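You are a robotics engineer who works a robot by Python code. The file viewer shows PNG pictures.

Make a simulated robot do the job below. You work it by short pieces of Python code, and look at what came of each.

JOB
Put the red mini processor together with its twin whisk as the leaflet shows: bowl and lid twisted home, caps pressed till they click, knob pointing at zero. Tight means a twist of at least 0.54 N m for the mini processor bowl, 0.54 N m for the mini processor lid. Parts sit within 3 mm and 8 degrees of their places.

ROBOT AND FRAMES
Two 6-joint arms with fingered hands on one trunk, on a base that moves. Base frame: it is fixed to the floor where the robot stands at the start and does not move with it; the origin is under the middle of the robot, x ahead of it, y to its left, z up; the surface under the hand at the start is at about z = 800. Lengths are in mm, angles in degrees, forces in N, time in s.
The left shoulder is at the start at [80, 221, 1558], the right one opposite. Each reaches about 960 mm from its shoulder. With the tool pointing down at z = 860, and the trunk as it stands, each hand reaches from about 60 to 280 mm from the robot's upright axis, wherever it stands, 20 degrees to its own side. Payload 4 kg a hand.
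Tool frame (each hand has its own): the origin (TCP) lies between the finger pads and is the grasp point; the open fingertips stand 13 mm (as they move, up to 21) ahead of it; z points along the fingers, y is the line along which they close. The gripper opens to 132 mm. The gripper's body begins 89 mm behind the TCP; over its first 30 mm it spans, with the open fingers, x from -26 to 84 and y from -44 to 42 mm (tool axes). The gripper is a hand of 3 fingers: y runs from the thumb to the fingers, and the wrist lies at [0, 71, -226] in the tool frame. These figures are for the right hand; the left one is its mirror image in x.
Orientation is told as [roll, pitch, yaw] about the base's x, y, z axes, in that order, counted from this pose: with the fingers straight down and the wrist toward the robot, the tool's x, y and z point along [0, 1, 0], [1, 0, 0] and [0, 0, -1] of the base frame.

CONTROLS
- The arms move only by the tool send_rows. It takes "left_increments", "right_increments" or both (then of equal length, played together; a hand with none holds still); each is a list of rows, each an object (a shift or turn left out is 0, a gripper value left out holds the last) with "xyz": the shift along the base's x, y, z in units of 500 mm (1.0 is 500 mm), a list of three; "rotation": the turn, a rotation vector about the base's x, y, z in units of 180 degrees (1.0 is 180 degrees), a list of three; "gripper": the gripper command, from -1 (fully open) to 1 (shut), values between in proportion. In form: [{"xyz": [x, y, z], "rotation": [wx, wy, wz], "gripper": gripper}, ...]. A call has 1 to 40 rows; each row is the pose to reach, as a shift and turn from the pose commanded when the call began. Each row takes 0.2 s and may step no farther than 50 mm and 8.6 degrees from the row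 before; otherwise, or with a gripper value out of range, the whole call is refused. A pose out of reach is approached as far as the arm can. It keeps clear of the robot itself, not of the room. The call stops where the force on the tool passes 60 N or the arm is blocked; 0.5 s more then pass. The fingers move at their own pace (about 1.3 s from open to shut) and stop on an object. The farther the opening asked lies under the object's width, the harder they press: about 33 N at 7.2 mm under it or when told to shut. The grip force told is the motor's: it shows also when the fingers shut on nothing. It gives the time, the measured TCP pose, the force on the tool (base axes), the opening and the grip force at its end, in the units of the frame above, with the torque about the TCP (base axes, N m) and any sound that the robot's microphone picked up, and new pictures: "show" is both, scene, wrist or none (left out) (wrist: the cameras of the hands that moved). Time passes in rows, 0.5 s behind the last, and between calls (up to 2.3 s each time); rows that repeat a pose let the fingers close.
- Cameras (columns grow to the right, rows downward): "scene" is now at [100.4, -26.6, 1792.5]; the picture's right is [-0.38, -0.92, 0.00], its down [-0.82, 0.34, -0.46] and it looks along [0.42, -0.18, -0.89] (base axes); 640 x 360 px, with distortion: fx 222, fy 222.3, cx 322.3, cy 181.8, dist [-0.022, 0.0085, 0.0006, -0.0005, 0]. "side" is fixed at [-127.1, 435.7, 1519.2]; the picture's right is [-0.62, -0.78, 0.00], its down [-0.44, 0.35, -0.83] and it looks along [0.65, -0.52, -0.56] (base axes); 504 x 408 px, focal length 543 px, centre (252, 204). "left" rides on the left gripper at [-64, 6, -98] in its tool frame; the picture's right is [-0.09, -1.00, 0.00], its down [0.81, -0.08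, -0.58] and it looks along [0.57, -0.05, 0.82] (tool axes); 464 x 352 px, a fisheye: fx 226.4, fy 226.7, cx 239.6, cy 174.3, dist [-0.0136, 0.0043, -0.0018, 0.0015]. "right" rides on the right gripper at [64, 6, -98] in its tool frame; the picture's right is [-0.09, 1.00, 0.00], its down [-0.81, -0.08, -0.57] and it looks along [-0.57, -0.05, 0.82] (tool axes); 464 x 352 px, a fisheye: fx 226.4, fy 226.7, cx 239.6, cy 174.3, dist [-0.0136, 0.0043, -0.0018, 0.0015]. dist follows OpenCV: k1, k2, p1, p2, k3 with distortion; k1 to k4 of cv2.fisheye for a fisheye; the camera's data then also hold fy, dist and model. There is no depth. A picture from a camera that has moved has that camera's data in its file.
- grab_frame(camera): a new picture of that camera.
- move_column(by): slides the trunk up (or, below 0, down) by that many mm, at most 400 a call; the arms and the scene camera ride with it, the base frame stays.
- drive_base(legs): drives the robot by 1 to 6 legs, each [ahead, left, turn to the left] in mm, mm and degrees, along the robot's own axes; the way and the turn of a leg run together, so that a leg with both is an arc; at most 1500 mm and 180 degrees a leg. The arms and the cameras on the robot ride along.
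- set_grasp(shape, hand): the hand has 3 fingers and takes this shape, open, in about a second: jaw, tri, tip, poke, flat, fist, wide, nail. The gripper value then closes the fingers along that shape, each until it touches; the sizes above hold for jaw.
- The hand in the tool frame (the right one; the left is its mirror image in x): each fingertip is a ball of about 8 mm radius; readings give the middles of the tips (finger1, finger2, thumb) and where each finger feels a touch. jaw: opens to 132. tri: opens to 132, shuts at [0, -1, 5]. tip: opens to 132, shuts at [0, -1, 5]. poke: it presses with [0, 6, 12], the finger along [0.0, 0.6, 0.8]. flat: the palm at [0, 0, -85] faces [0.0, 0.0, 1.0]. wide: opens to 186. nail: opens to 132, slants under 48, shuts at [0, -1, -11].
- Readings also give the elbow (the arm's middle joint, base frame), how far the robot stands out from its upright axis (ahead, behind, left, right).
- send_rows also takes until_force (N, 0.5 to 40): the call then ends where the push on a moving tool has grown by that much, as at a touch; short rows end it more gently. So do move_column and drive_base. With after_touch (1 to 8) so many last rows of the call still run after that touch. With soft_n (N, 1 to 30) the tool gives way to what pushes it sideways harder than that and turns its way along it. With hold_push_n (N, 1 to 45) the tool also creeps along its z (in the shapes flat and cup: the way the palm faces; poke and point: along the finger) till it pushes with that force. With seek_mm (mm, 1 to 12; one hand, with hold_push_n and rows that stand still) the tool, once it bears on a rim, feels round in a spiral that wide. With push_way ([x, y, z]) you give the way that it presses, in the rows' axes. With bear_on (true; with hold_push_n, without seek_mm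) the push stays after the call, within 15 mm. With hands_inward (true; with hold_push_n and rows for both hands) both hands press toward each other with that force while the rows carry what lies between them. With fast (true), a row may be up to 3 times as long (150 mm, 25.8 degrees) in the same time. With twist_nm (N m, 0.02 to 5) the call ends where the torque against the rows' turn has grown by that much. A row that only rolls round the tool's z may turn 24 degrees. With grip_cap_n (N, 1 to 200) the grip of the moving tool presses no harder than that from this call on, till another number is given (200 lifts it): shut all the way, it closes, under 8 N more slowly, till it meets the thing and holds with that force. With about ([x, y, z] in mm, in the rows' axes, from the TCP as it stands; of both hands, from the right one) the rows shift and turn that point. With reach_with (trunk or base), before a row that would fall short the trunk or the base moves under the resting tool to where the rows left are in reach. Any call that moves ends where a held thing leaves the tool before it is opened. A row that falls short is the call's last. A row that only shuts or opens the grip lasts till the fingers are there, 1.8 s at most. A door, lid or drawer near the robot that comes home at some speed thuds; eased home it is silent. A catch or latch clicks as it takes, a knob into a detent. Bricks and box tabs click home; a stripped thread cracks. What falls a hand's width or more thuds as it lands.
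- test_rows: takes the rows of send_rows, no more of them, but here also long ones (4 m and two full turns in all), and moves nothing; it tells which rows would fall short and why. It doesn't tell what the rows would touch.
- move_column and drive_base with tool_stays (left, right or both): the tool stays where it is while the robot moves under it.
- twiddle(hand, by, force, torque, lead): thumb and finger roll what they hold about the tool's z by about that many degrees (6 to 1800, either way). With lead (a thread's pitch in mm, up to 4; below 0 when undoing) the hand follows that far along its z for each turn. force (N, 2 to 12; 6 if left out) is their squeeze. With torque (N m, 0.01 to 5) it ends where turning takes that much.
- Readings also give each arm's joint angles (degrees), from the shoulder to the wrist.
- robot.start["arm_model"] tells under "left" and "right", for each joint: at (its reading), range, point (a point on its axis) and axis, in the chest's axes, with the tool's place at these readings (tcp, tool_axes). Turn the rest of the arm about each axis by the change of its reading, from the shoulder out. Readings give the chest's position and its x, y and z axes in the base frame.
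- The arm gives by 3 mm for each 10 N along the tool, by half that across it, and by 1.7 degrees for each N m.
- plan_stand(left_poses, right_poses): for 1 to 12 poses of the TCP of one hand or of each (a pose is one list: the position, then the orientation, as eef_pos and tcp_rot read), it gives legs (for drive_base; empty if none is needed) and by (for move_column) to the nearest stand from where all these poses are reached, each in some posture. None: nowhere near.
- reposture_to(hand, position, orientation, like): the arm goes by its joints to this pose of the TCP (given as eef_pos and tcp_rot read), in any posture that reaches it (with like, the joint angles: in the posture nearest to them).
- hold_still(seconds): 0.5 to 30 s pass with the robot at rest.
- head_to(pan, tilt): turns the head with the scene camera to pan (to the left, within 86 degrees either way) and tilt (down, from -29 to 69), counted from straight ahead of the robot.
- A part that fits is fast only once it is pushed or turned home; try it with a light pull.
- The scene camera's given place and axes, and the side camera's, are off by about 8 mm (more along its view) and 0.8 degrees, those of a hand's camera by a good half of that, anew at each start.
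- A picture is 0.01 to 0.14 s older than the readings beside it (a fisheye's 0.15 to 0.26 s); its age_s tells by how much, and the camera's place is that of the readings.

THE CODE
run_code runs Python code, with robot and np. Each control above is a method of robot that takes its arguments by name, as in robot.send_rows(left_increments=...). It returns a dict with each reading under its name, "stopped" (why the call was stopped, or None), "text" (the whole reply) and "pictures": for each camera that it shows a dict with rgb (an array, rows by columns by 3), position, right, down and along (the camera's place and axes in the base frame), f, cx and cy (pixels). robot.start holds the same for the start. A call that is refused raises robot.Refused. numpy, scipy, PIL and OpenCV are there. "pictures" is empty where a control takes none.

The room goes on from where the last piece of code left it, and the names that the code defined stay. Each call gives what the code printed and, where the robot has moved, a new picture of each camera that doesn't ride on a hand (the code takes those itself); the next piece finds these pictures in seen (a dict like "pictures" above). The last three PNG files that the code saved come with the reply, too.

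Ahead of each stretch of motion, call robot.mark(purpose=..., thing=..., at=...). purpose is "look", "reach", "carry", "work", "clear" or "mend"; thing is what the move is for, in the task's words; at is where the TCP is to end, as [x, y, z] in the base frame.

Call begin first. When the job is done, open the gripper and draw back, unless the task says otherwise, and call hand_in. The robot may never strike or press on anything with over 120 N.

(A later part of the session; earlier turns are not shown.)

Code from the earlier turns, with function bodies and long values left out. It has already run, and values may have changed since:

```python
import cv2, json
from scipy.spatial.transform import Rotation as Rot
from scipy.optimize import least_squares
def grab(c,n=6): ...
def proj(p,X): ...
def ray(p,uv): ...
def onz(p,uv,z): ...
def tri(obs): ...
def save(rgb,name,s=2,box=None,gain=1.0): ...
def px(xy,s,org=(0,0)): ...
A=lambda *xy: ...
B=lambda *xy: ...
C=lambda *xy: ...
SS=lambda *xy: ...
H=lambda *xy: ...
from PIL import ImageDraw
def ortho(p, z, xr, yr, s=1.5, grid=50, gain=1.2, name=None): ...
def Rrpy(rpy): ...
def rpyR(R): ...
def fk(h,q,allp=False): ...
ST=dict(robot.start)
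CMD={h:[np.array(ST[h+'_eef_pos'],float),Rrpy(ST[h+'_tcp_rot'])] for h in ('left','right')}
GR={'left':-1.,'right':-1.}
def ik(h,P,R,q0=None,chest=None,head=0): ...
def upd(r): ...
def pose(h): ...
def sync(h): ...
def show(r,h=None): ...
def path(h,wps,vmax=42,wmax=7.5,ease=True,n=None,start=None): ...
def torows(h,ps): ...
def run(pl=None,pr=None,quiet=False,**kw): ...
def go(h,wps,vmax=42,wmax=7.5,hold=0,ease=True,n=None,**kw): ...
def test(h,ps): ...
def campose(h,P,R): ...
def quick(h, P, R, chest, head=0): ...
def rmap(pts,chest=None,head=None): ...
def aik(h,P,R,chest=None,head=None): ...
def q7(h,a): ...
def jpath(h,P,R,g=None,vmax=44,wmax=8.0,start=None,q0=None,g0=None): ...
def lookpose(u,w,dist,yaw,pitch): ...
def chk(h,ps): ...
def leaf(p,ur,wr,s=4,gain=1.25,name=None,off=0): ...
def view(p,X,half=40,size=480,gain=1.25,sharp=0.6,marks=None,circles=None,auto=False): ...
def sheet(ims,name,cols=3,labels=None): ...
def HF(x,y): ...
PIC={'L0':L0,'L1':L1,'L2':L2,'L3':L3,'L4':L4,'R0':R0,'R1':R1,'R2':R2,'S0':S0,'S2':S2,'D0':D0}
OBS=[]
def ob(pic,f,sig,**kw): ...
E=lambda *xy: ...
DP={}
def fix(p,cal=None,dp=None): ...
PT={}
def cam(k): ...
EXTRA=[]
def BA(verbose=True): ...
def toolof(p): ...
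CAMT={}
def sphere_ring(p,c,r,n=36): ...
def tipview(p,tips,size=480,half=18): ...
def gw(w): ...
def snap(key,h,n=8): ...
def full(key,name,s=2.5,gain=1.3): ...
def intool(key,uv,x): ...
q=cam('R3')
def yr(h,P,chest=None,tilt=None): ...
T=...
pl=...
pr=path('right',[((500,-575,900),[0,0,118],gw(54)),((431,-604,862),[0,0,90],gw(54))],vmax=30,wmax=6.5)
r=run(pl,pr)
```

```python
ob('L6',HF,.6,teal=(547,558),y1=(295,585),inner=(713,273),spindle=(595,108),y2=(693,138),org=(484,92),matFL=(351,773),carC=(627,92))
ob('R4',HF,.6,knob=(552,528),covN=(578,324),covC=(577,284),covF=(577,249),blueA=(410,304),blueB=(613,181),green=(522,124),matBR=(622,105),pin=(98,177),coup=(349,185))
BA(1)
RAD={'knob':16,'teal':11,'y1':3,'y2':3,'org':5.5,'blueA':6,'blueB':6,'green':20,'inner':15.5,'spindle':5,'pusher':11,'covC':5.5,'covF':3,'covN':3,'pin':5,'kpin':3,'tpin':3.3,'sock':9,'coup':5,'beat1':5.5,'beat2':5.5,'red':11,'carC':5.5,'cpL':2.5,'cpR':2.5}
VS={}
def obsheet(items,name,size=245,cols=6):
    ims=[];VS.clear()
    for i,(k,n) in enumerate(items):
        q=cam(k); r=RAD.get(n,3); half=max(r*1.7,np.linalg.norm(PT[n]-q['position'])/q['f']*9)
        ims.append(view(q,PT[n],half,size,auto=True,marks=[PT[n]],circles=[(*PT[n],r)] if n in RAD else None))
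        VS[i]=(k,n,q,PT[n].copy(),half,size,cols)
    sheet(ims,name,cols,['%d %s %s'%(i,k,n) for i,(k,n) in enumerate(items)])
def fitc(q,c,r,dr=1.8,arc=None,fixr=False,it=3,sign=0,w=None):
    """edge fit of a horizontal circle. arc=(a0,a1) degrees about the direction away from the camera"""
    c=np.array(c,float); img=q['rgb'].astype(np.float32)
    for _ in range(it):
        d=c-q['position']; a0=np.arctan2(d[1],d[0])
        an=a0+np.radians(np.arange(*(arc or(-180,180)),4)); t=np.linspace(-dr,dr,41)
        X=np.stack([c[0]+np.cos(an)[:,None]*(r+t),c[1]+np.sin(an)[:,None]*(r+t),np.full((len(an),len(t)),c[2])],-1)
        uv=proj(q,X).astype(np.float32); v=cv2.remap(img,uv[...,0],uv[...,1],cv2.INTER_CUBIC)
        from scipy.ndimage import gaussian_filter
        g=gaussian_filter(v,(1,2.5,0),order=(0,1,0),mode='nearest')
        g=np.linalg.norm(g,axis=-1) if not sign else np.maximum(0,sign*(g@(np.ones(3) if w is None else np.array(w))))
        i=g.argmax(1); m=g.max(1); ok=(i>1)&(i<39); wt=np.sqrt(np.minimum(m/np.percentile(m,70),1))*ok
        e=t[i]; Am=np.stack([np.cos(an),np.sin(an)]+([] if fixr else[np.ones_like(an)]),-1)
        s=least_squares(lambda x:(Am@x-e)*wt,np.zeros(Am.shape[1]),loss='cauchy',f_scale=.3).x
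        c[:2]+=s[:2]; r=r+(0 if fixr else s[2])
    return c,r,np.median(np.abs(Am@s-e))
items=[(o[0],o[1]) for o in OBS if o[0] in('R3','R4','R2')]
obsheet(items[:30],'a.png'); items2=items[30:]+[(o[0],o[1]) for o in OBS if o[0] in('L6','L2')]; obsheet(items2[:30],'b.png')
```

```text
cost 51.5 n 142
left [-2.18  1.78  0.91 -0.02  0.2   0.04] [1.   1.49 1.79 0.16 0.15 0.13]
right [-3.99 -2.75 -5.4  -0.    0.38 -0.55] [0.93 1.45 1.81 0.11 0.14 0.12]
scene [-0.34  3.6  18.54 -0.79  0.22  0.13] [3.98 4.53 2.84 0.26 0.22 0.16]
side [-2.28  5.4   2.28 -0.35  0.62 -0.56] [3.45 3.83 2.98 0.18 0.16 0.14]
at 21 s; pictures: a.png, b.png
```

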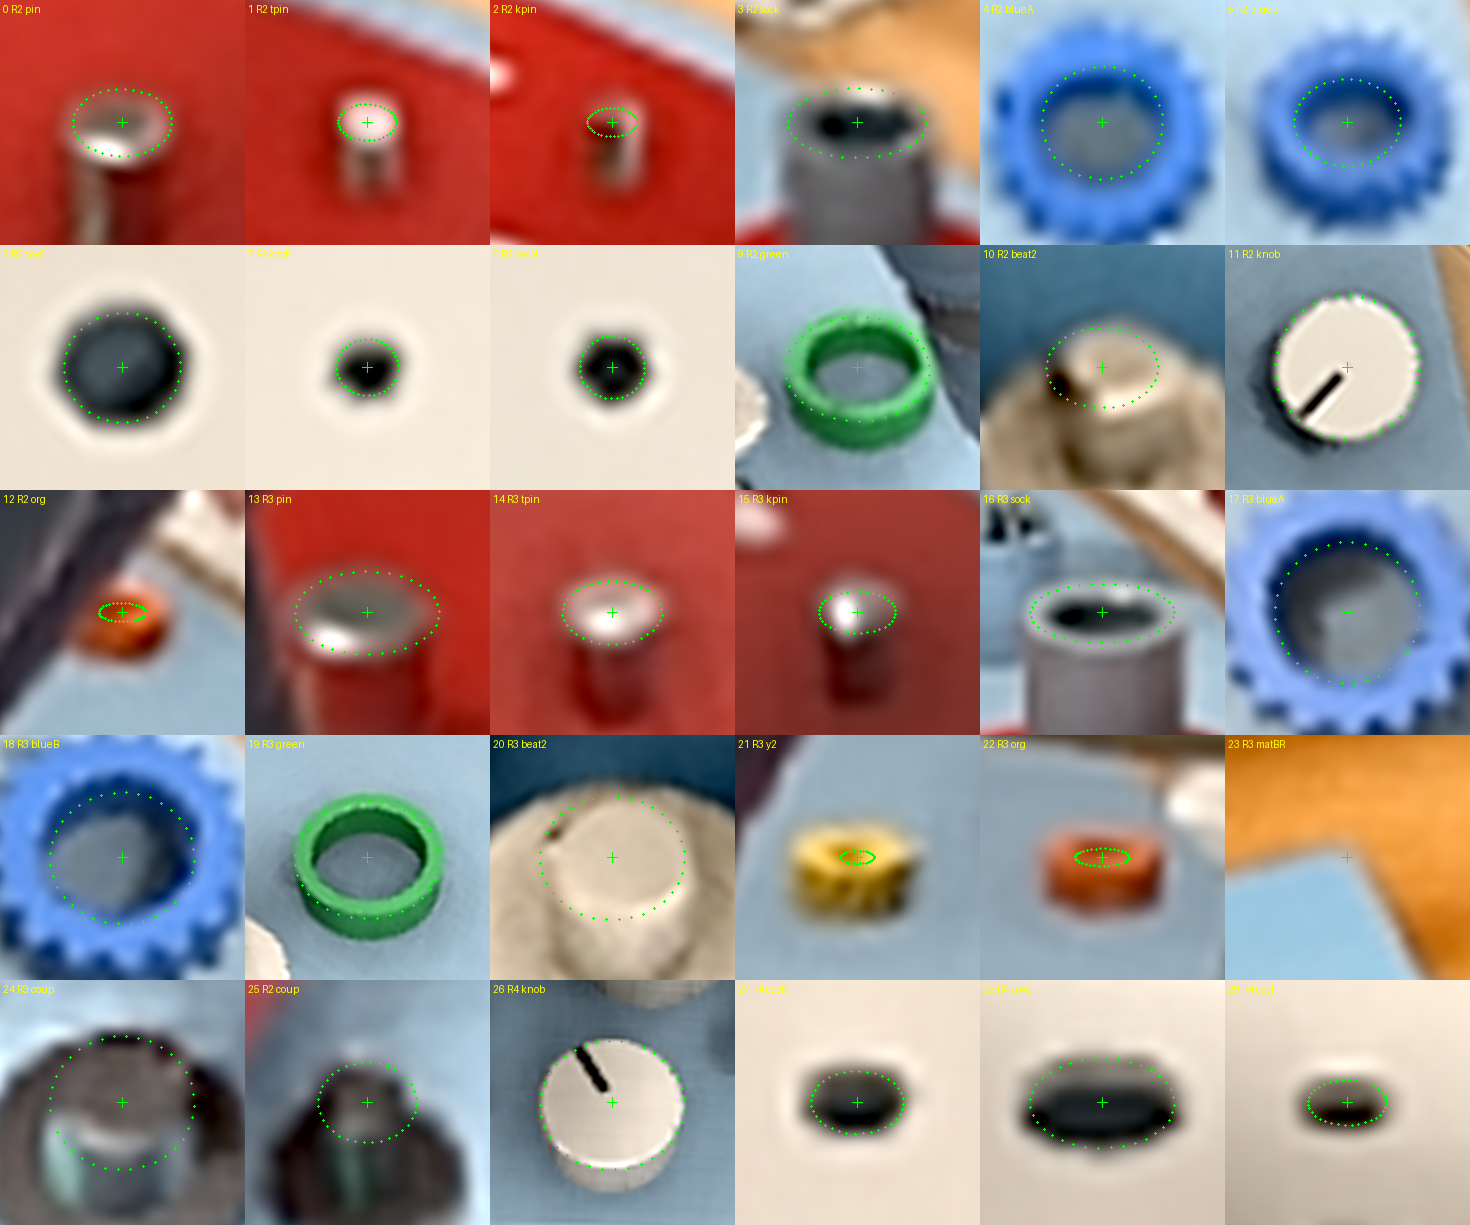

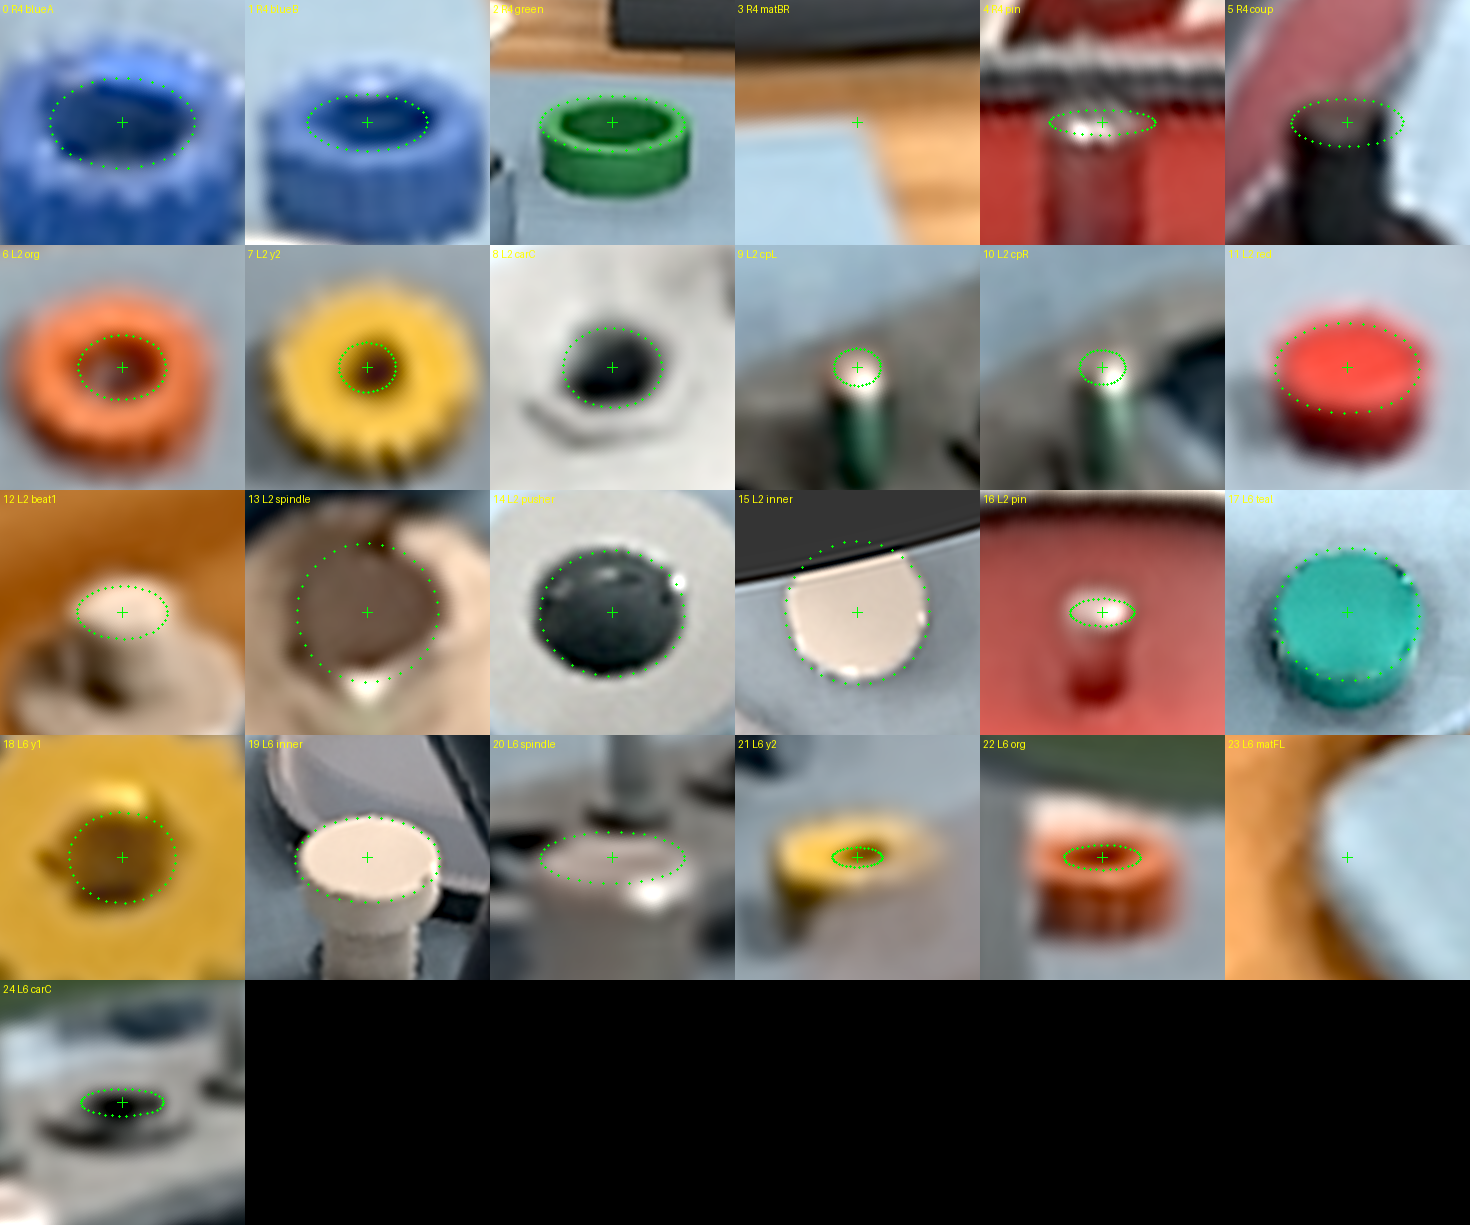

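```python
def tool(key):
    p=PIC[key]; P,R=toolof(p); dp=DP.get(key,np.zeros(6)); Rd=Rot.from_rotvec(np.radians(dp[3:])).as_matrix()
    return p['position']+dp[:3]+Rd@(P-p['position']),Rd@R
def refine(key,n,sig=.3,**kw):
    c,r,e=fitc(cam(key),PT[n],RAD[n],**kw); uv=proj(cam(key),c)
    OBS[:]=[o for o in OBS if not(o[0]==key and o[1]==n)]; OBS.append((key,n,uv,sig)); print(key,n,(c-PT[n]).round(2),round(r,2),round(e,2))
for k,n in[('R2','knob'),('R4','knob'),('R2','covC'),('R2','covF'),('R2','covN'),('R3','blueA'),('R3','blueB'),('R2','blueA'),('L6','teal'),('L2','pusher'),('L0','pusher'),('L2','y2'),('L6','inner'),('L0','inner')]:
    refine(k,n,dr=1.2)
BA(1)
for n in('knob','teal','kpin','tpin','pin','coup','matFL','matBR','blueA','y1'): print(n,PT[n].round(1))
def aim(h,key,X,off=(0,1.2,0),R=None):
    """commanded position that puts tool point off (x,y) at world X"""
    P,Rm=tool(key); c=PIC[key]['cmd']
    Rn=Rm if R is None else R@c[1].T@Rm
    return c[0]+np.array(X)-Rn@np.array(off,float)-P
def touchdown(h,P,zmin,f=3,step=4,**kw):
    z=P[2]; ps=[]
    R=CMD[h][1]
    while z>zmin: z=max(zmin,z-step); ps.append([np.array([P[0],P[1],z]),R,GR[h]])
    return run(ps if h=='left' else None,ps if h=='right' else None,until_force=f,**kw)
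P=aim('right','R4',[*PT['knob'][:2],826]); print(P,CMD['right'][0])
robot.mark(purpose='reach',thing='white knob',at=[P[0],P[1],819])
go('right',[(P,None,None)],vmax=20)
r=touchdown('right',P,808,3,3); print(r['text'])
```

```text
R2 knob [0.13 0.13 0.  ] 15.66 0.12
R4 knob [0.27 0.27 0.  ] 15.88 0.13
R2 covC [0.01 0.02 0.  ] 6.18 0.2
R2 covF [-0.4   0.09  0.  ] 2.91 0.12
R2 covN [-0.15 -0.06  0.  ] 3.28 0.11
R3 blueA [-0.33  0.4   0.  ] 6.89 0.17
R3 blueB [ 0.97 -0.48  0.  ] 6.68 0.11
R2 blueA [-0.74 -0.11  0.  ] 6.63 0.21
L6 teal [-0.37  0.02  0.  ] 10.97 0.16
L2 pusher [-0.64  0.54  0.  ] 11.37 0.16
L0 pusher [-0.51  0.27  0.  ] 11.44 0.19
L2 y2 [-0.54 -0.29  0.  ] 3.25 0.2
L6 inner [ 0.09 -1.09  0.  ] 14.91 0.14
L0 inner [-1.8   0.04  0.  ] 14.79 0.2
cost 52.5 n 142
left [-1.95  1.63  1.12 -0.04  0.15  0.01] [0.95 1.47 1.78 0.16 0.15 0.13]
right [-4.09 -2.66 -5.65 -0.    0.4  -0.57] [0.92 1.44 1.8  0.11 0.14 0.12]
scene [-0.58  3.69 18.5  -0.78  0.23  0.11] [3.98 4.52 2.82 0.26 0.22 0.16]
side [-1.73  5.42  2.07 -0.35  0.59 -0.58] [3.39 3.76 2.88 0.18 0.16 0.14]
knob [ 430.6 -604.7  822.7]
teal [489.9 141.2 817.3]
kpin [ 682.3 -420.8  884.1]
tpin [ 677.8 -472.8  884.6]
pin [ 570.9 -411.8  892.4]
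coup [ 597.3 -522.7  844. ]
matFL [476.1 222.6 802.2]
matBR [ 776.5 -681.3  806.4]
blueA [ 535.7 -554.3  816.8]
y1 [528.9 204.8 814.1]
[ 431.45280434 -606.08876633  826.64232463] [ 431. -604.  862.]
t=21.7 stop=None
 right pos [431.4, -606.9, 825.7] rot [-0.2, -0.1, 90.1] F [-0.3, -0.6, 0.4] T [0.04, 0.02, 0.03] w 53.9 g 0.0 q [11.7, -10.8, 0.0, 113.5, -37.9, -89.5, -110.2]
  right_touch: [[14.0, 35.7, 14.1], None, None]
  right joints allow a turn about the tool's z of: [40.0, -50.0]
t=22.6 stop=stopped in row 2 (right hand): the force on the tool changed by as much as was asked; the commanded pose now lies on the row's line, as far along as the tool got
 right pos [431.5, -606.6, 826.2] rot [-0.2, -0.2, 90.1] F [0.0, -0.2, 1.4] T [0.04, 0.04, 0.05] w 54.3 g 0.1 q [11.7, -10.8, 0.0, 113.6, -37.9, -89.6, -110.2]
  right_touch: [[14.1, 35.7, 15.4], None, None]
  right joints allow a turn about the tool's z of: [40.0, -50.0]
  stopped in row 2 (right hand): the force on the tool changed by as much as was asked; the commanded pose now lies on the row's line, as far along as the tool got
time_s: 22.6
left_eef_pos: [489.5, 139.4, 861.3]
left_tcp_rot: [-0.1, -0.1, -134.7]
left_ft_force: [0.9, 0.1, 0.3]
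left_torque: [0.0, 0.02, -0.01]
left_width: 41.2
left_grasp_force: 0.0
left_shape: jaw
left_fingertips: [[-12.4, 28.7, 5.2], [12.3, 28.3, 4.8], [-0.4, -30.2, 3.6]]
left_joint angles: [24.2, -12.2, 0.0, 120.7, -16.7, -72.2, -154.9]
left_elbow: [125.7, -24.6, 1011.4]
right_eef_pos: [431.5, -606.6, 826.2]
right_tcp_rot: [-0.2, -0.2, 90.1]
right_ft_force: [0.0, -0.2, 1.4]
right_torque: [0.04, 0.04, 0.05]
right_width: 54.3
right_grasp_force: 0.1
right_shape: jaw
right_fingertips: [[12.1, 35.5, 5.0], [-12.1, 34.9, 4.8], [-0.2, -35.6, 3.6]]
right_touch: [[14.1, 35.7, 15.4], -, -]
right_joint angles: [11.7, -10.8, 0.0, 113.6, -37.9, -89.6, -110.2]
right_elbow: [100.0, -443.8, 1014.0]
right joints allow a turn about the tool's z of: [40.0, -50.0]
trunk travel left (down, up): [-642.0, 198.0]
robot x, y, heading: [66.9, -226.8, -4.6]
stands out: [448.0, 290.0, 455.0, 426.0]
chest position: [69.5, -225.7, 1390.3]
chest axes: [[0.9973, -0.0731, -0.0013], [0.0731, 0.9973, 0.0001], [0.0013, -0.0002, 1.0]]
head pan, tilt: [-22.4, 62.5]
stopped in row 2 (right hand): the force on the tool changed by as much as was asked; the commanded pose now lies on the row's line, as far along as the tool got
at 23 s; pictures: scene, side
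```

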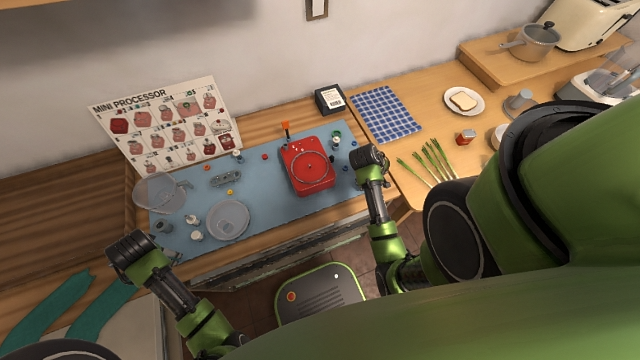

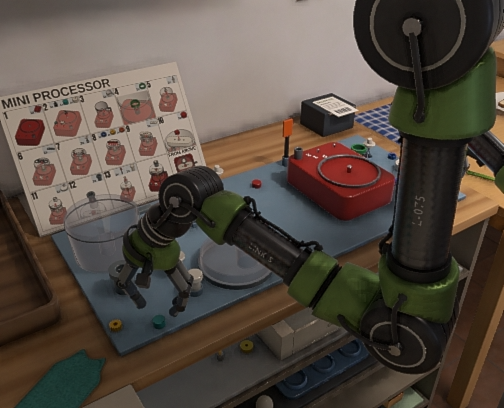

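```python
snap('R5','right'); full('R5','a.png'); snap('S5','scene')
ob('R5',lambda *a:np.array(a),.6)
items=[('R5',n) for n in('knob','covN','covC','covF','blueA','blueB')]
obsheet(items,'b.png',400,3)
```

```text
R5 tcp [ 431.7 -606.2  826.5] read-cam [-0.4 -0.9 -0.5] tcp-cmd [0.2 0.4 0.3]
at 23 s; pictures: a.png, b.png
```

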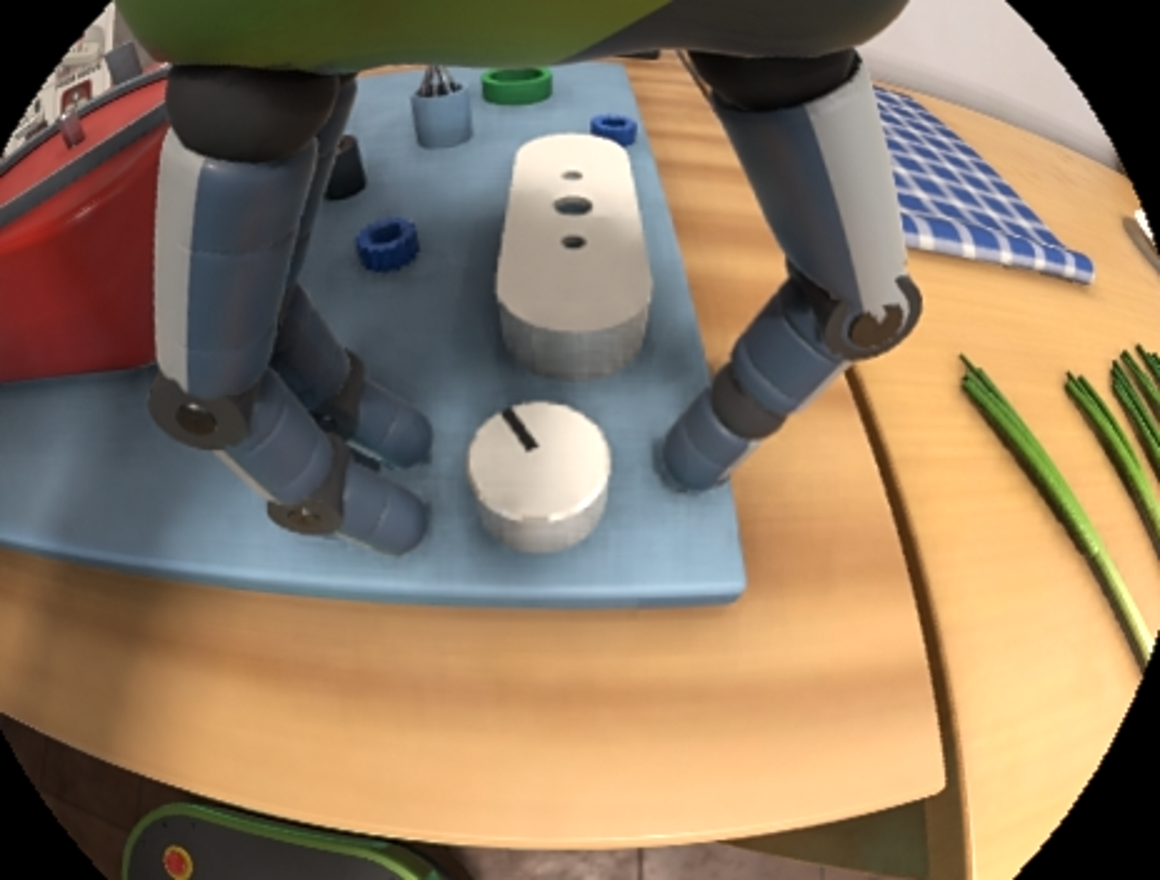

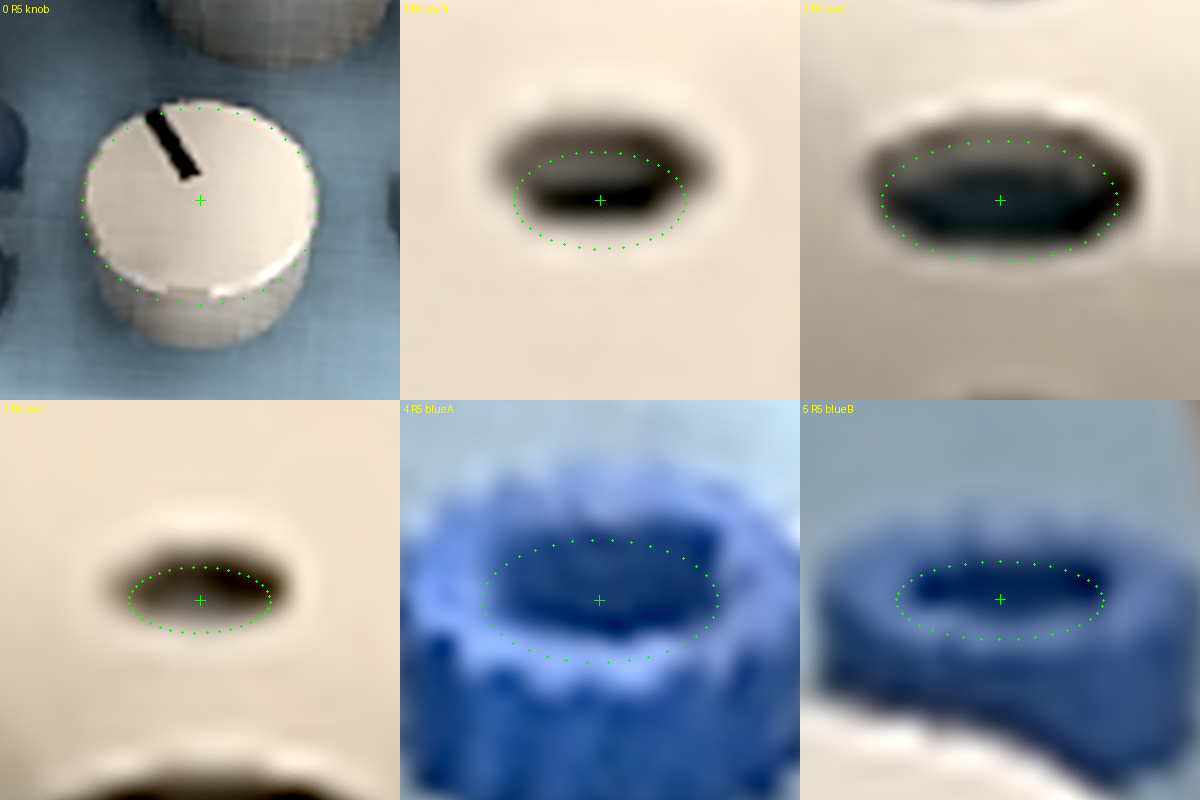

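```python
def seed(key,n,sig=.4,**kw):
    refine(key,n,sig,**kw)
for n in('knob','covN','covC'): refine('R5',n,dr=2.2 if n=='knob' else 1.8)
ob('R5',HF,.6,covF=(571,175),blueA=(387,234),blueB=(613,121),green=(517,75))
BA(1)
q=cam('R5'); c,r,e=fitc(q,PT['knob'],15.8,1.5); print(c,r,e)
for hk in(14,15,16,17,18):
    cb,rb,e=fitc(q,c-[0,0,hk],16,1.5,arc=(120,240),fixr=True); print(hk,(cb-c).round(2),round(e,2))
print(tool('R5')[0])
```

```text
R5 knob [1.05 0.03 0.  ] 16.0 0.12
R5 covN [ 1.8  -0.15  0.  ] 3.51 0.09
R5 covC [ 1.61 -0.34  0.  ] 6.54 0.12
cost 56.0 n 149
left [-1.96  1.6   1.13 -0.04  0.15  0.  ] [0.95 1.47 1.77 0.16 0.15 0.12]
right [-4.07 -2.74 -5.71 -0.01  0.39 -0.6 ] [0.9  1.42 1.79 0.11 0.14 0.12]
scene [-0.68  3.67 18.27 -0.78  0.24  0.09] [3.98 4.52 2.81 0.26 0.22 0.16]
side [-1.99  5.39  2.06 -0.35  0.61 -0.61] [3.36 3.72 2.85 0.18 0.16 0.13]
  res R3 green [-1.3  0.1]
[ 430.66977122 -604.55864323  823.03522992] 15.894112882238874 0.14940074834885975
14 [ -0.36   0.02 -14.  ] 0.08
15 [  0.06  -0.03 -15.  ] 0.09
16 [  0.47  -0.   -16.  ] 0.07
17 [  0.92  -0.1  -17.  ] 0.08
18 [  1.35  -0.13 -18.  ] 0.1
[ 431.29562314 -606.10604728  826.16104647]
at 23 s; pictures: none, as the robot has not moved
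```

```python
EXTRA[:]=[lambda c,d,P:(P['knob'][2]-15-(PIC['R5']['tcp'][2]+d['R5'][2]-14.7))/.7]
BA(1)
for n in('knob','teal','kpin','tpin','pin','coup','matFL','matBR','blueA','y1'): print(n,PT[n].round(1))
P=aim('right','R5',[*PT['knob'][:2],tool('R5')[0][2]+2]); print(P-CMD['right'][0])
def grip(h,P=None,cap=30,g=1.,pre=None,**kw):
    R=CMD[h][1]; ps=[]
    if P is not None: ps.append([np.array(P,float),R,GR[h] if pre is None else pre])
    else: P=CMD[h][0]
    ps+=[[np.array(P,float),R,g]]*2
    r=run(ps if h=='left' else None,ps if h=='right' else None,grip_cap_n=cap,**kw); print(r[h+'_fingertips']); return r
r=grip('right',P,30)
snap('R6','right'); full('R6','a.png')
```

```text
cost 57.0 n 149
left [-1.87  2.64 -0.54 -0.07  0.13 -0.  ] [0.95 1.25 1.3  0.16 0.15 0.12]
right [-3.82 -1.18 -7.66  0.    0.36 -0.6 ] [0.89 0.88 1.1  0.11 0.14 0.12]
scene [-0.72  3.29 16.38 -0.74  0.24  0.09] [3.98 4.51 2.44 0.25 0.22 0.16]
side [-2.44  4.09  0.76 -0.32  0.63 -0.63] [3.35 3.59 2.69 0.18 0.16 0.13]
  res R3 green [-1.3  0.1]
knob [ 430.5 -604.4  826.2]
teal [489.9 141.2 819.3]
kpin [ 682.2 -420.8  886.6]
tpin [ 677.8 -472.7  887.1]
pin [ 570.9 -411.9  895. ]
coup [ 597.2 -522.7  846.8]
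matFL [476.1 222.6 804.1]
matBR [ 776.4 -681.3  809.3]
blueA [ 535.7 -554.4  819.7]
y1 [528.9 204.8 816. ]
[-0.92058837  0.47274241  1.99622627]
t=24.8 stop=None
 right pos [430.5, -605.3, 828.0] rot [-0.2, -0.1, 90.1] F [-0.3, -0.2, 0.3] T [0.0, 0.02, -0.01] w 26.9 g 22.5 q [11.6, -10.9, 0.0, 114.0, -38.0, -89.9, -110.2]
  left_mean force: [0.1, 0.18, 0.1]
  right_mean force: [-0.25, -0.03, 0.16]
  right_touch: [[8.4, 16.4, 3.9], [-8.7, 15.4, 4.6], [-0.6, -12.8, 3.4]]
  right joints allow a turn about the tool's z of: [40.0, -50.0]
[[12.5, 19.9, 5.8], [-12.1, 19.4, 5.3], [-0.2, -19.7, 3.0]]
R6 tcp [ 430.5 -605.3  828.2] read-cam [ 0.  -0.  -0.3] tcp-cmd [-0.1  0.8 -0. ]
at 25 s; pictures: scene, side, a.png
```

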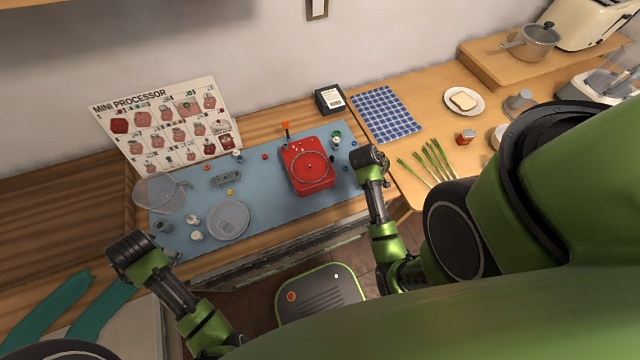

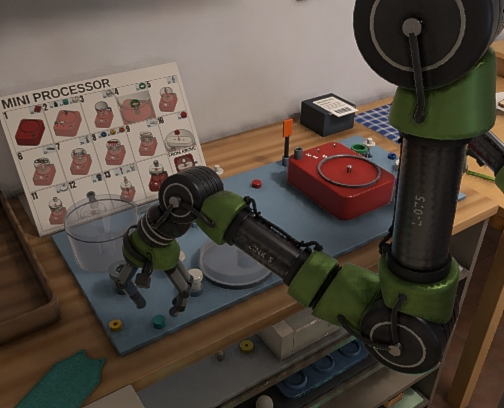

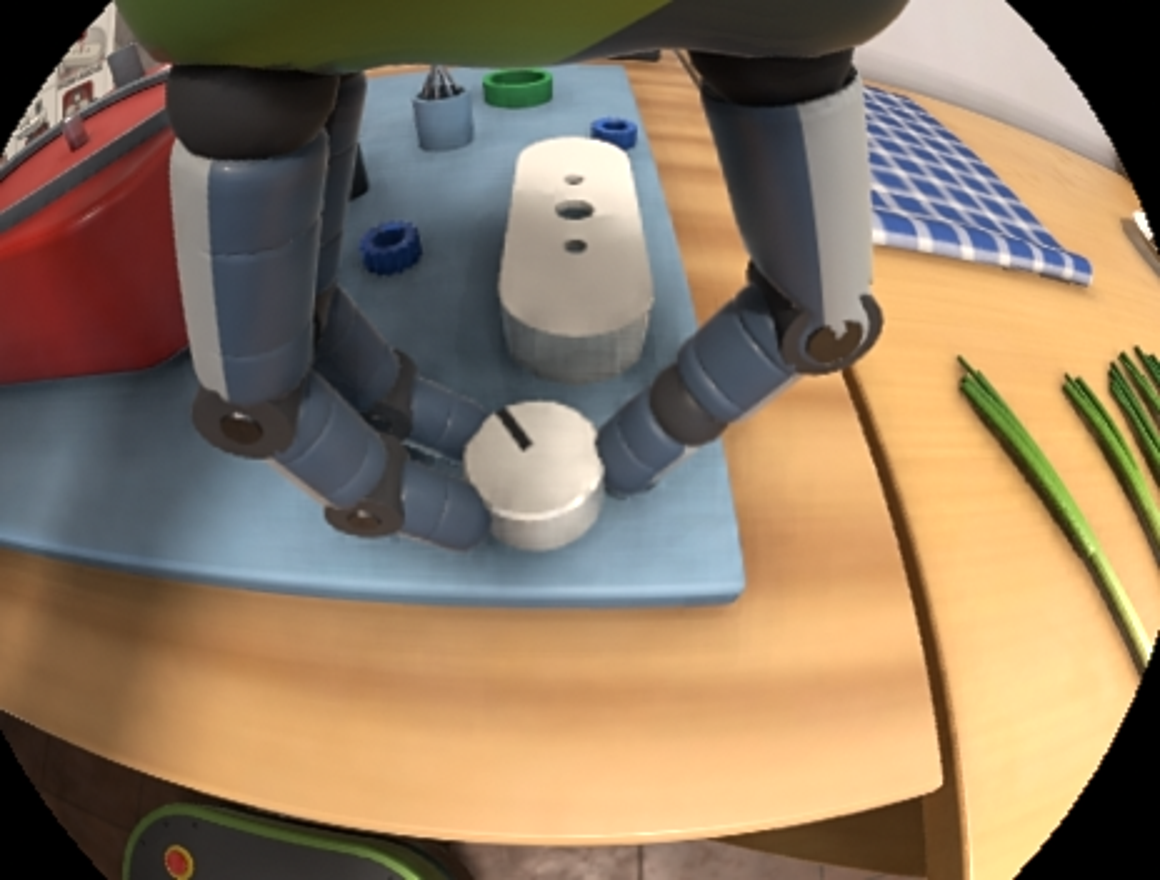

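```python
from scipy.ndimage import gaussian_filter
def tcam(key):
    """camera in a z-up frame fixed to the tool: X=tool x, Y=-tool y... (proper rotation: x, -y, -z)"""
    p=PIC[key]; h=p['name']; F=np.diag([1,-1,-1.]); M=F@CAMT[h][1]
    q=dict(p); q.update(position=F@CAMT[h][0],right=M[:,0],down=M[:,1],along=M[:,2]); return fix(q)
def circpts(x,dz,r,an):
    Rm=Rot.from_rotvec(np.radians([x[3],x[4],0])).as_matrix()
    return np.array(x[:3])+np.stack([r*np.cos(an),r*np.sin(an),np.full_like(an,dz)],-1)@Rm.T
def fitcyl(q,x0,circs,prior=(9,9,.5,3,3),dpx=3.,it=4,draw=None,half=None,size=600,rs=None):
    """circs: (dz,r,(a0,a1)[,sign,w]) ; angles about the direction away from camera. x=(x,y,z,tiltx,tilty)"""
    x0=np.r_[np.array(x0,float),np.zeros(5-len(x0))]; x=np.r_[x0,np.zeros(len(circs))]; img=q['rgb'].astype(np.float32)
    for k in range(it):
        d=x[:3]-q['position']; a0=np.arctan2(d[1],d[0]); data=[]
        for j,c in enumerate(circs):
            an=a0+np.radians(np.arange(*c[2],4.)); uv=proj(q,circpts(x,c[0],c[1]+x[5+j],an)); t=proj(q,circpts(x,c[0],c[1]+x[5+j],an+.01))-uv
            n=np.stack([t[:,1],-t[:,0]],-1); n/=np.linalg.norm(n,axis=1)[:,None]
            n*=np.sign(((uv-proj(q,circpts(x,c[0],0,an[:1])))*n).sum(1))[:,None]
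            s=np.linspace(-1,1,41)*(dpx if k<2 else min(dpx,1.8)); U=(uv[:,None]+s[None,:,None]*n[:,None]).astype(np.float32)
            v=cv2.remap(img,U[...,0],U[...,1],cv2.INTER_CUBIC); g=gaussian_filter(v,(.8,.5/(s[1]-s[0]),0),order=(0,1,0),mode='nearest')
            g=np.linalg.norm(g,axis=-1) if len(c)<4 else np.maximum(0,c[3]*(g@np.array(c[4] if len(c)>4 else [1,1,1.])))
            i=g.argmax(1); m=g.max(1); wt=np.sqrt(np.minimum(m/(np.percentile(m,70)+1e-6),1))*((i>1)&(i<39))
            data.append((an,uv+s[i][:,None]*n,n,wt))
        def f(x):
            r=[]
            for j,(c,(an,e,n,wt)) in enumerate(zip(circs,data)):
                z=((proj(q,circpts(x,c[0],c[1]+x[5+j],an))-e)*n).sum(1)*wt/.35; r.append(np.sign(z)*np.sqrt(np.log1p(z*z))*.6)
            return np.r_[np.concatenate(r),(x[:5]-x0)/np.array(prior),x[5:]/(rs or .25)]
        s=least_squares(f,x); x=s.x
    sd=np.sqrt(np.diag(np.linalg.inv(s.jac.T@s.jac)))
    print('fit',x[:5].round(2),'dr',x[5:].round(2),'sd',sd[:5].round(2),'cost/n %.2f'%(s.cost/sum(len(d[0]) for d in data)))
    if draw is not None:
        half=half or max(c[1] for c in circs)*1.9
        ctr=x[:3]+[0,0,np.mean([c[0] for c in circs])]
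        im=view(q,ctr,half,size,auto=True); dr=ImageDraw.Draw(im)
        d=ctr-q['position']; D=np.linalg.norm(d); d/=D; r_=np.cross(d,[0,0,1.]); r_/=np.linalg.norm(r_); dn=np.cross(d,r_)
        for j,(c,dd) in enumerate(zip(circs,data)):
            e=circpts(x,c[0],c[1]+x[5+j],dd[0][::2])-q['position']; z=e@d
            for u,v in np.stack([e@r_/z*D,e@dn/z*D],-1)*size/(2*half)+size/2: dr.ellipse([u-1,v-1,u+1,v+1],fill=(255,0,255))
        if isinstance(draw,str): im.save(draw)
        else: draw.append(im)
    return x[:5]
ims=[]
x5=fitcyl(tcam('R5'),(0,-1.5,0),[(0,15.9,(-180,180)),(-15,15.9,(125,235))],prior=(9,9,1,3,3),draw=ims)
x6=fitcyl(tcam('R6'),(0,-2.6,-2),[(0,15.9,(-180,180)),(-15,15.9,(140,235))],prior=(9,9,1,3,3),draw=ims)
sheet(ims,'a.png')
```

```text
fit [ 0.8  -1.68 -0.24 -0.    1.02] dr [-0.16  0.04] sd [0.48 0.08 0.72 0.69 0.78] cost/n 0.06
fit [-0.71 -2.6  -1.69  1.84  1.14] dr [-0.17  0.21] sd [0.48 0.1  0.72 0.82 0.83] cost/n 0.10
at 25 s; pictures: a.png
```

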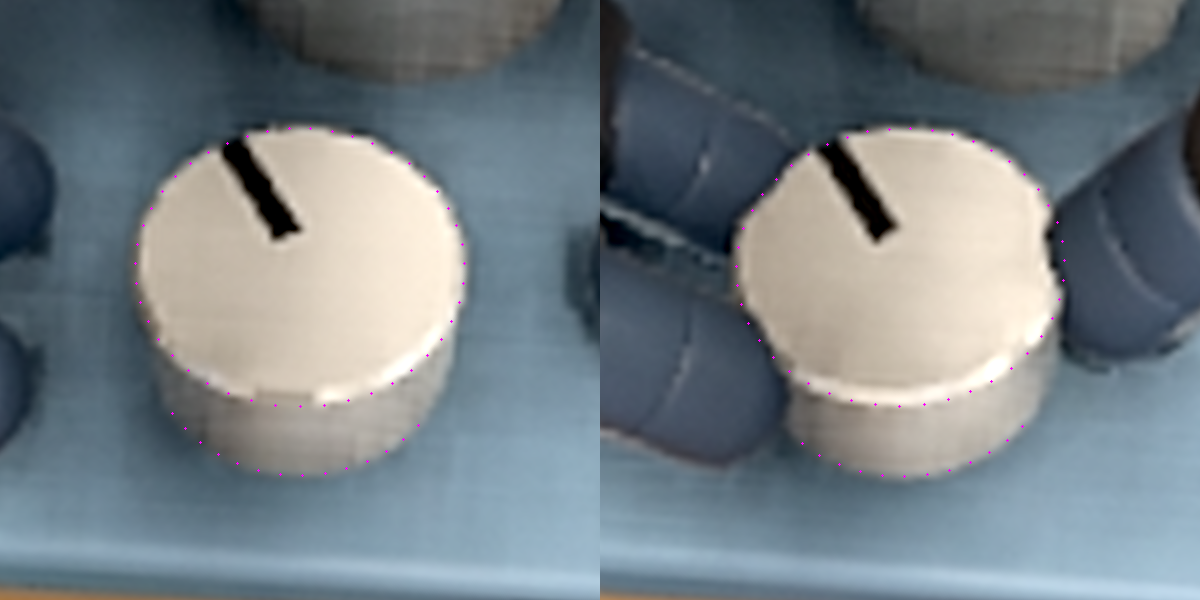

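```python
def markdir(q,x,z=0.3):
    # darkest radial direction on the knob's top
    an=np.radians(np.arange(0,360,.5)); rr=np.linspace(5,13,9)
    X=np.stack([x[0]+np.cos(an)[:,None]*rr,x[1]+np.sin(an)[:,None]*rr,np.full((720,9),x[2]+z)],-1)
    uv=proj(q,X).astype(np.float32); v=cv2.remap(q['rgb'].astype(np.float32),uv[...,0],uv[...,1],cv2.INTER_LINEAR).mean((1,2))
    w=np.maximum(0,(np.median(v)+v.min())/2-v); return np.degrees(np.angle((w*np.exp(1j*an)).sum()))
print('mark in hand',markdir(tcam('R6'),x6),markdir(tcam('R5'),x5),'world',markdir(cam('R2'),PT['knob']),markdir(cam('R4'),PT['knob']))
BD=np.degrees(np.arctan2(*(PT['pin']-PT['kpin'])[1::-1])); print('base dir',BD, np.degrees(np.arctan2(*(PT['sock']-PT['tpin'])[1::-1]))+90)
F=np.diag([1,-1,-1.])
a=np.radians(markdir(tcam('R6'),x6)); mt=F@np.array([np.cos(a),np.sin(a),0])
mw=Rrpy([0,0,0])@mt; yawK=BD-np.degrees(np.arctan2(mw[1],mw[0])); print('yaw',yawK)
def fingerpts(h,P,R):
    t=np.array(ST[h+'_fingertips']); s=1 if h=='right' else -1
    loc=np.r_[t,[[12,50,-46],[-12,50,-46],[0,-53,-44],[64*s,6,-98],[84*s,6,-100],[0,71,-226]]]
    return P+loc@R.T
p1=path('right',[(CMD['right'][0]+[0,0,75],None,None)],vmax=35,ease=False)
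q0=q7('right',aik('right',p1[-1][0],p1[-1][1])[0])
p2=jpath('right',(680,-421,958),Rrpy([0,0,yawK]),start=p1[-1][:2],q0=q0)
for p in p2[::2]: print(p[0].round(),rpyR(p[1]).round(),fingerpts('right',p[0],p[1])[:,2].min().round())
test('right',p1+p2)
```

```text
mark in hand -152.3998467768198 -154.3217533834083 world 27.38046852005079 26.83185741631074
base dir 175.42877144517684 173.26245492623013
yaw 237.82861822199663
[ 443. -602.  902.] [-3. -1. 88.] 896.0
[ 492. -587.  903.] [-14.  -7.  79.] 897.0
[ 538. -575.  910.] [-22. -15.  70.] 902.0
[ 580. -567.  921.] [-28. -25.  61.] 910.0
[ 616. -562.  934.] [-31. -35.  51.] 920.0
[ 646. -560.  947.] [-30. -45.  38.] 931.0
[ 670. -561.  958.] [-22. -54.  20.] 939.0
[ 688. -562.  965.] [ -7. -59.  -5.] 942.0
[ 700. -562.  968.] [ 12. -58. -33.] 946.0
[ 708. -560.  967.] [ 25. -52. -56.] 950.0
[ 710. -552.  963.] [ 30. -43. -73.] 947.0
[ 709. -538.  957.] [ 31. -33. -85.] 944.0
[ 705. -518.  951.] [ 27. -22. -94.] 941.0
[ 698. -492.  948.] [  20.  -13. -103.] 941.0
[ 690. -460.  950.] [  12.   -6. -112.] 944.0
[ 682. -428.  956.] [   2.   -1. -121.] 951.0
right hand would fall short: row 29 (row 29: joint 5 at its end (1 is at the shoulder); short by 12.0 mm and 312.0 degrees; another posture of the arm reaches the last pose; with reach_with the robot looks for a place from which the rows are in reach)
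right fingertips at the last pose, as now bent (base frame): [[679.0, -444.0, 953.0], [658.0, -431.0, 953.0], [689.0, -405.0, 955.0]]
at 25 s; pictures: scene, side
```

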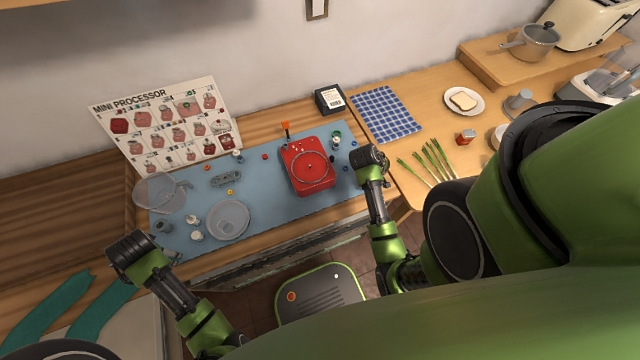

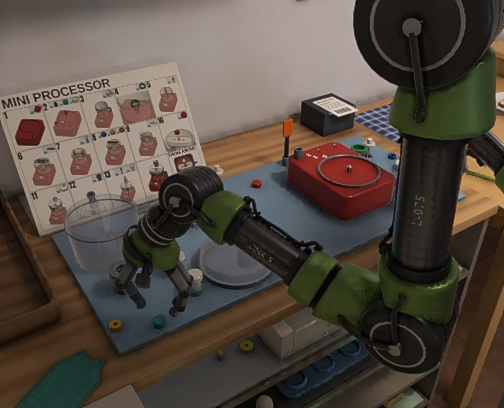

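```python
def torows(h,ps):
    P0,R0_=CMD[h]; out=[]; prev=np.zeros(3)
    for p,R,g in ps:
        rv=Rot.from_matrix(R@R0_.T).as_rotvec(); n=np.linalg.norm(rv)
        if n>1e-6:
            alt=rv*(1-2*np.pi/n)
            if np.linalg.norm(alt-prev)<np.linalg.norm(rv-prev): rv=alt
        prev=rv
        out.append({'xyz':[float(v) for v in (p-P0)/500],'rotation':[float(v) for v in rv/np.pi],'gripper':float(np.clip(g,-1,1))})
    return out
yawK=237.8
p1=path('right',[(CMD['right'][0]+[0,0,88],None,None)],vmax=36,ease=False); p1=[[CMD['right'][0]+[0,0,8],p1[0][1],p1[0][2]]]+p1
q0=q7('right',aik('right',p1[-1][0],p1[-1][1])[0])
p2=jpath('right',(680,-421,958),Rrpy([0,0,yawK]),start=p1[-1][:2],q0=q0)
rows=torows('right',p1+p2); print(len(rows),np.degrees(np.linalg.norm(np.diff([r['rotation'] for r in rows],axis=0),axis=1)*np.pi).round(1))
t=test('right',p1+p2)
if 'every row' in t['text']:
    robot.mark(purpose='carry',thing='white knob to its pin, mark toward zero',at=[680,-421,958])
    try:
        r=run(None,p1+p2); print(r['right_fingertips'])
        snap('R7','right'); full('R7','a.png')
    except robot.Refused as e: print('refused',e)
```

```text
36 [ 0.   0.   0.   3.9  7.8  7.8  7.8  7.8  7.8  7.8  7.8  7.9  7.9  7.9  7.9  7.9  8.   8.   8.1  8.1  8.2  8.3  8.5  8.6  8.8  9.1  9.3  9.6 10.  10.4 10.9
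 11.4 11.9  9.4  4.5]
every row is in reach
right fingertips at the last pose, as now bent (base frame): [[679.0, -444.0, 953.0], [658.0, -431.0, 953.0], [689.0, -405.0, 955.0]]
t=32.8 stop=None
 right pos [679.3, -419.8, 956.9] rot [0.2, 0.2, -122.4] F [-0.7, 0.4, 0.5] T [0.01, 0.0, 0.01] w 26.9 g 30.2 q [-0.9, 23.7, 0.0, 93.3, 34.5, -93.6, 128.6]
  right_touch: [[8.7, 15.2, 4.1], [-9.8, 15.0, 4.8], [-0.9, -14.3, 3.1]]
  right joints allow a turn about the tool's z of: [40.0, -40.0]
[[12.7, 18.5, 4.4], [-12.0, 18.4, 4.7], [-0.2, -19.7, 3.0]]
R7 tcp [ 679.7 -420.   957. ] read-cam [-0.7  0.5 -0.2] tcp-cmd [-0.3  1.  -1. ]
at 33 s; pictures: scene, side, a.png
```

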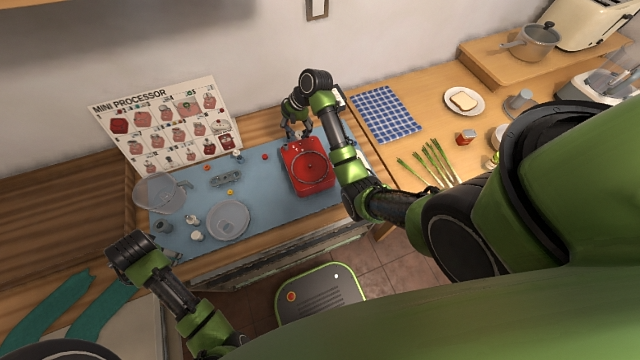

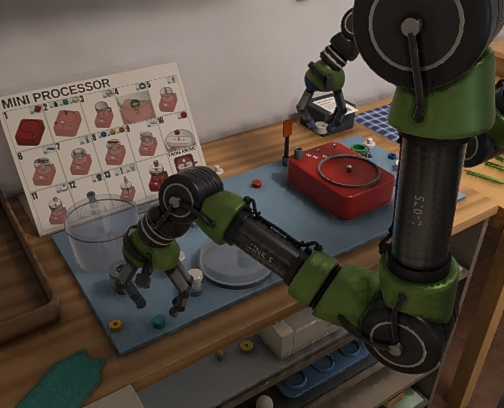

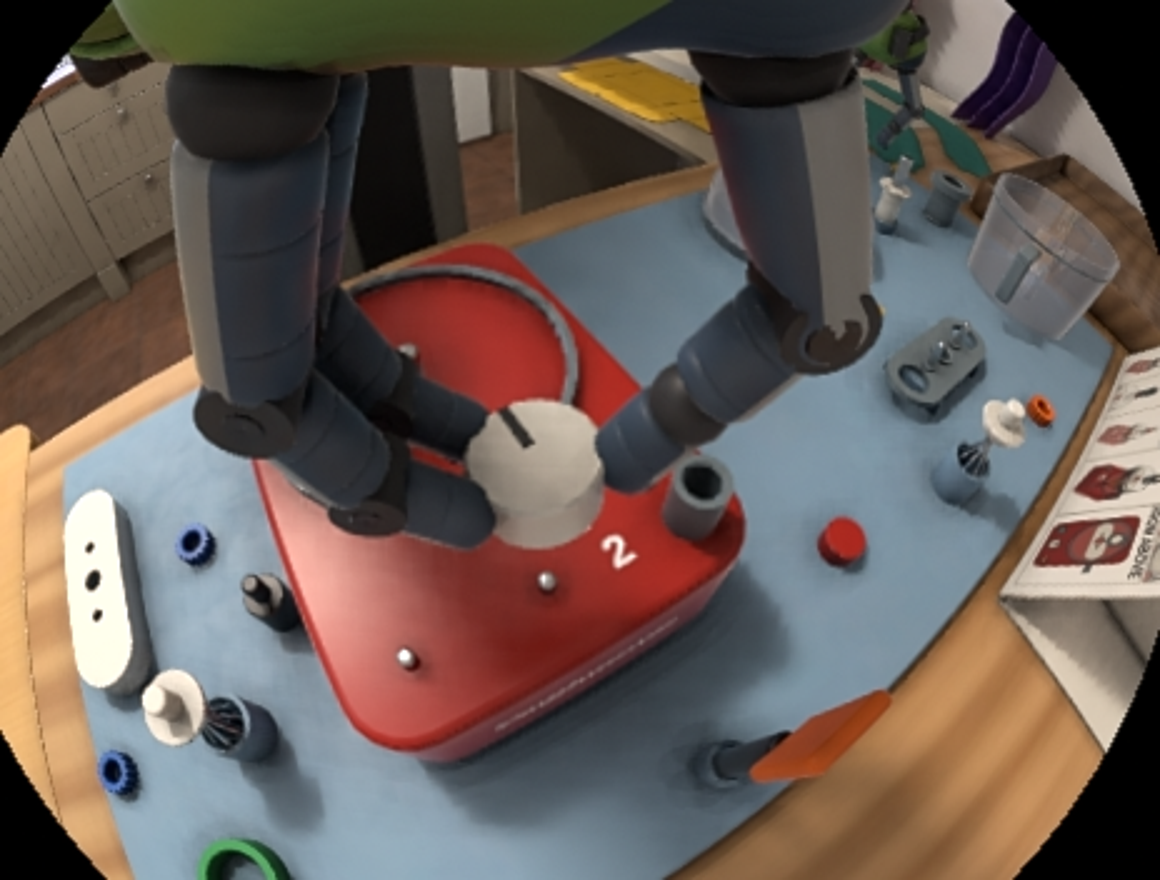

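```python
ob('R7',HF,.5,kpin=(547,579),tpin=(406,658),sock=(701,481),red=(843,539),beat1=(1015,410),beat2=(157,701),blueA=(193,542),blueB=(114,773),covC=(93,580),covN=(89,547),covF=(98,615),coup=(252,584),org=(1043,408))
BA(1)
for n in('knob','kpin','tpin','pin','coup','sock'): print(n,PT[n].round(1))
RAD.update(blueA=6.7,blueB=6.7,covC=6.3,covN=3.3,covF=3.3,coup=4,sock=9.5,inner=14.9,pusher=11.4,y1=3.3,y2=3.3)
items=[(o[0],o[1]) for o in OBS if o[0]=='R7']; obsheet(items,'a.png',290,5)
x7=fitcyl(tcam('R7'),x6,[(0,15.9,(-180,180)),(-15,15.9,(140,235))],prior=(9,9,1,3,3),draw='b.png')
print(markdir(tcam('R7'),x7),DP['R7'].round(2))
```

```text
cost 66.3 n 162
left [-2.08  3.18 -1.64 -0.1   0.14  0.07] [0.94 1.23 1.2  0.15 0.15 0.12]
right [-4.9  -1.18 -8.27 -0.01  0.48 -0.56] [0.67 0.77 1.03 0.1  0.11 0.11]
scene [-0.11  3.06 15.51 -0.73  0.21  0.12] [3.95 4.51 2.38 0.25 0.22 0.16]
side [-0.68  3.86  0.16 -0.29  0.55 -0.52] [3.28 3.55 2.62 0.17 0.15 0.12]
  res R3 green [-1.2 -0. ]
knob [ 430.4 -605.1  825.8]
kpin [ 682.  -421.3  887.5]
tpin [ 678.  -473.5  887.8]
pin [ 570.9 -412.1  895.5]
coup [ 597.7 -522.7  846.6]
sock [ 690.7 -364.1  904. ]
fit [-1.31 -1.77 -0.53  3.33 -2.21] dr [-0.5   0.65] sd [0.49 0.1  0.72 0.82 0.87] cost/n 0.16
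-151.08298799858213 [ 0.01  0.25 -0.24 -0.02  0.02 -0.07]
at 33 s; pictures: a.png, b.png
```

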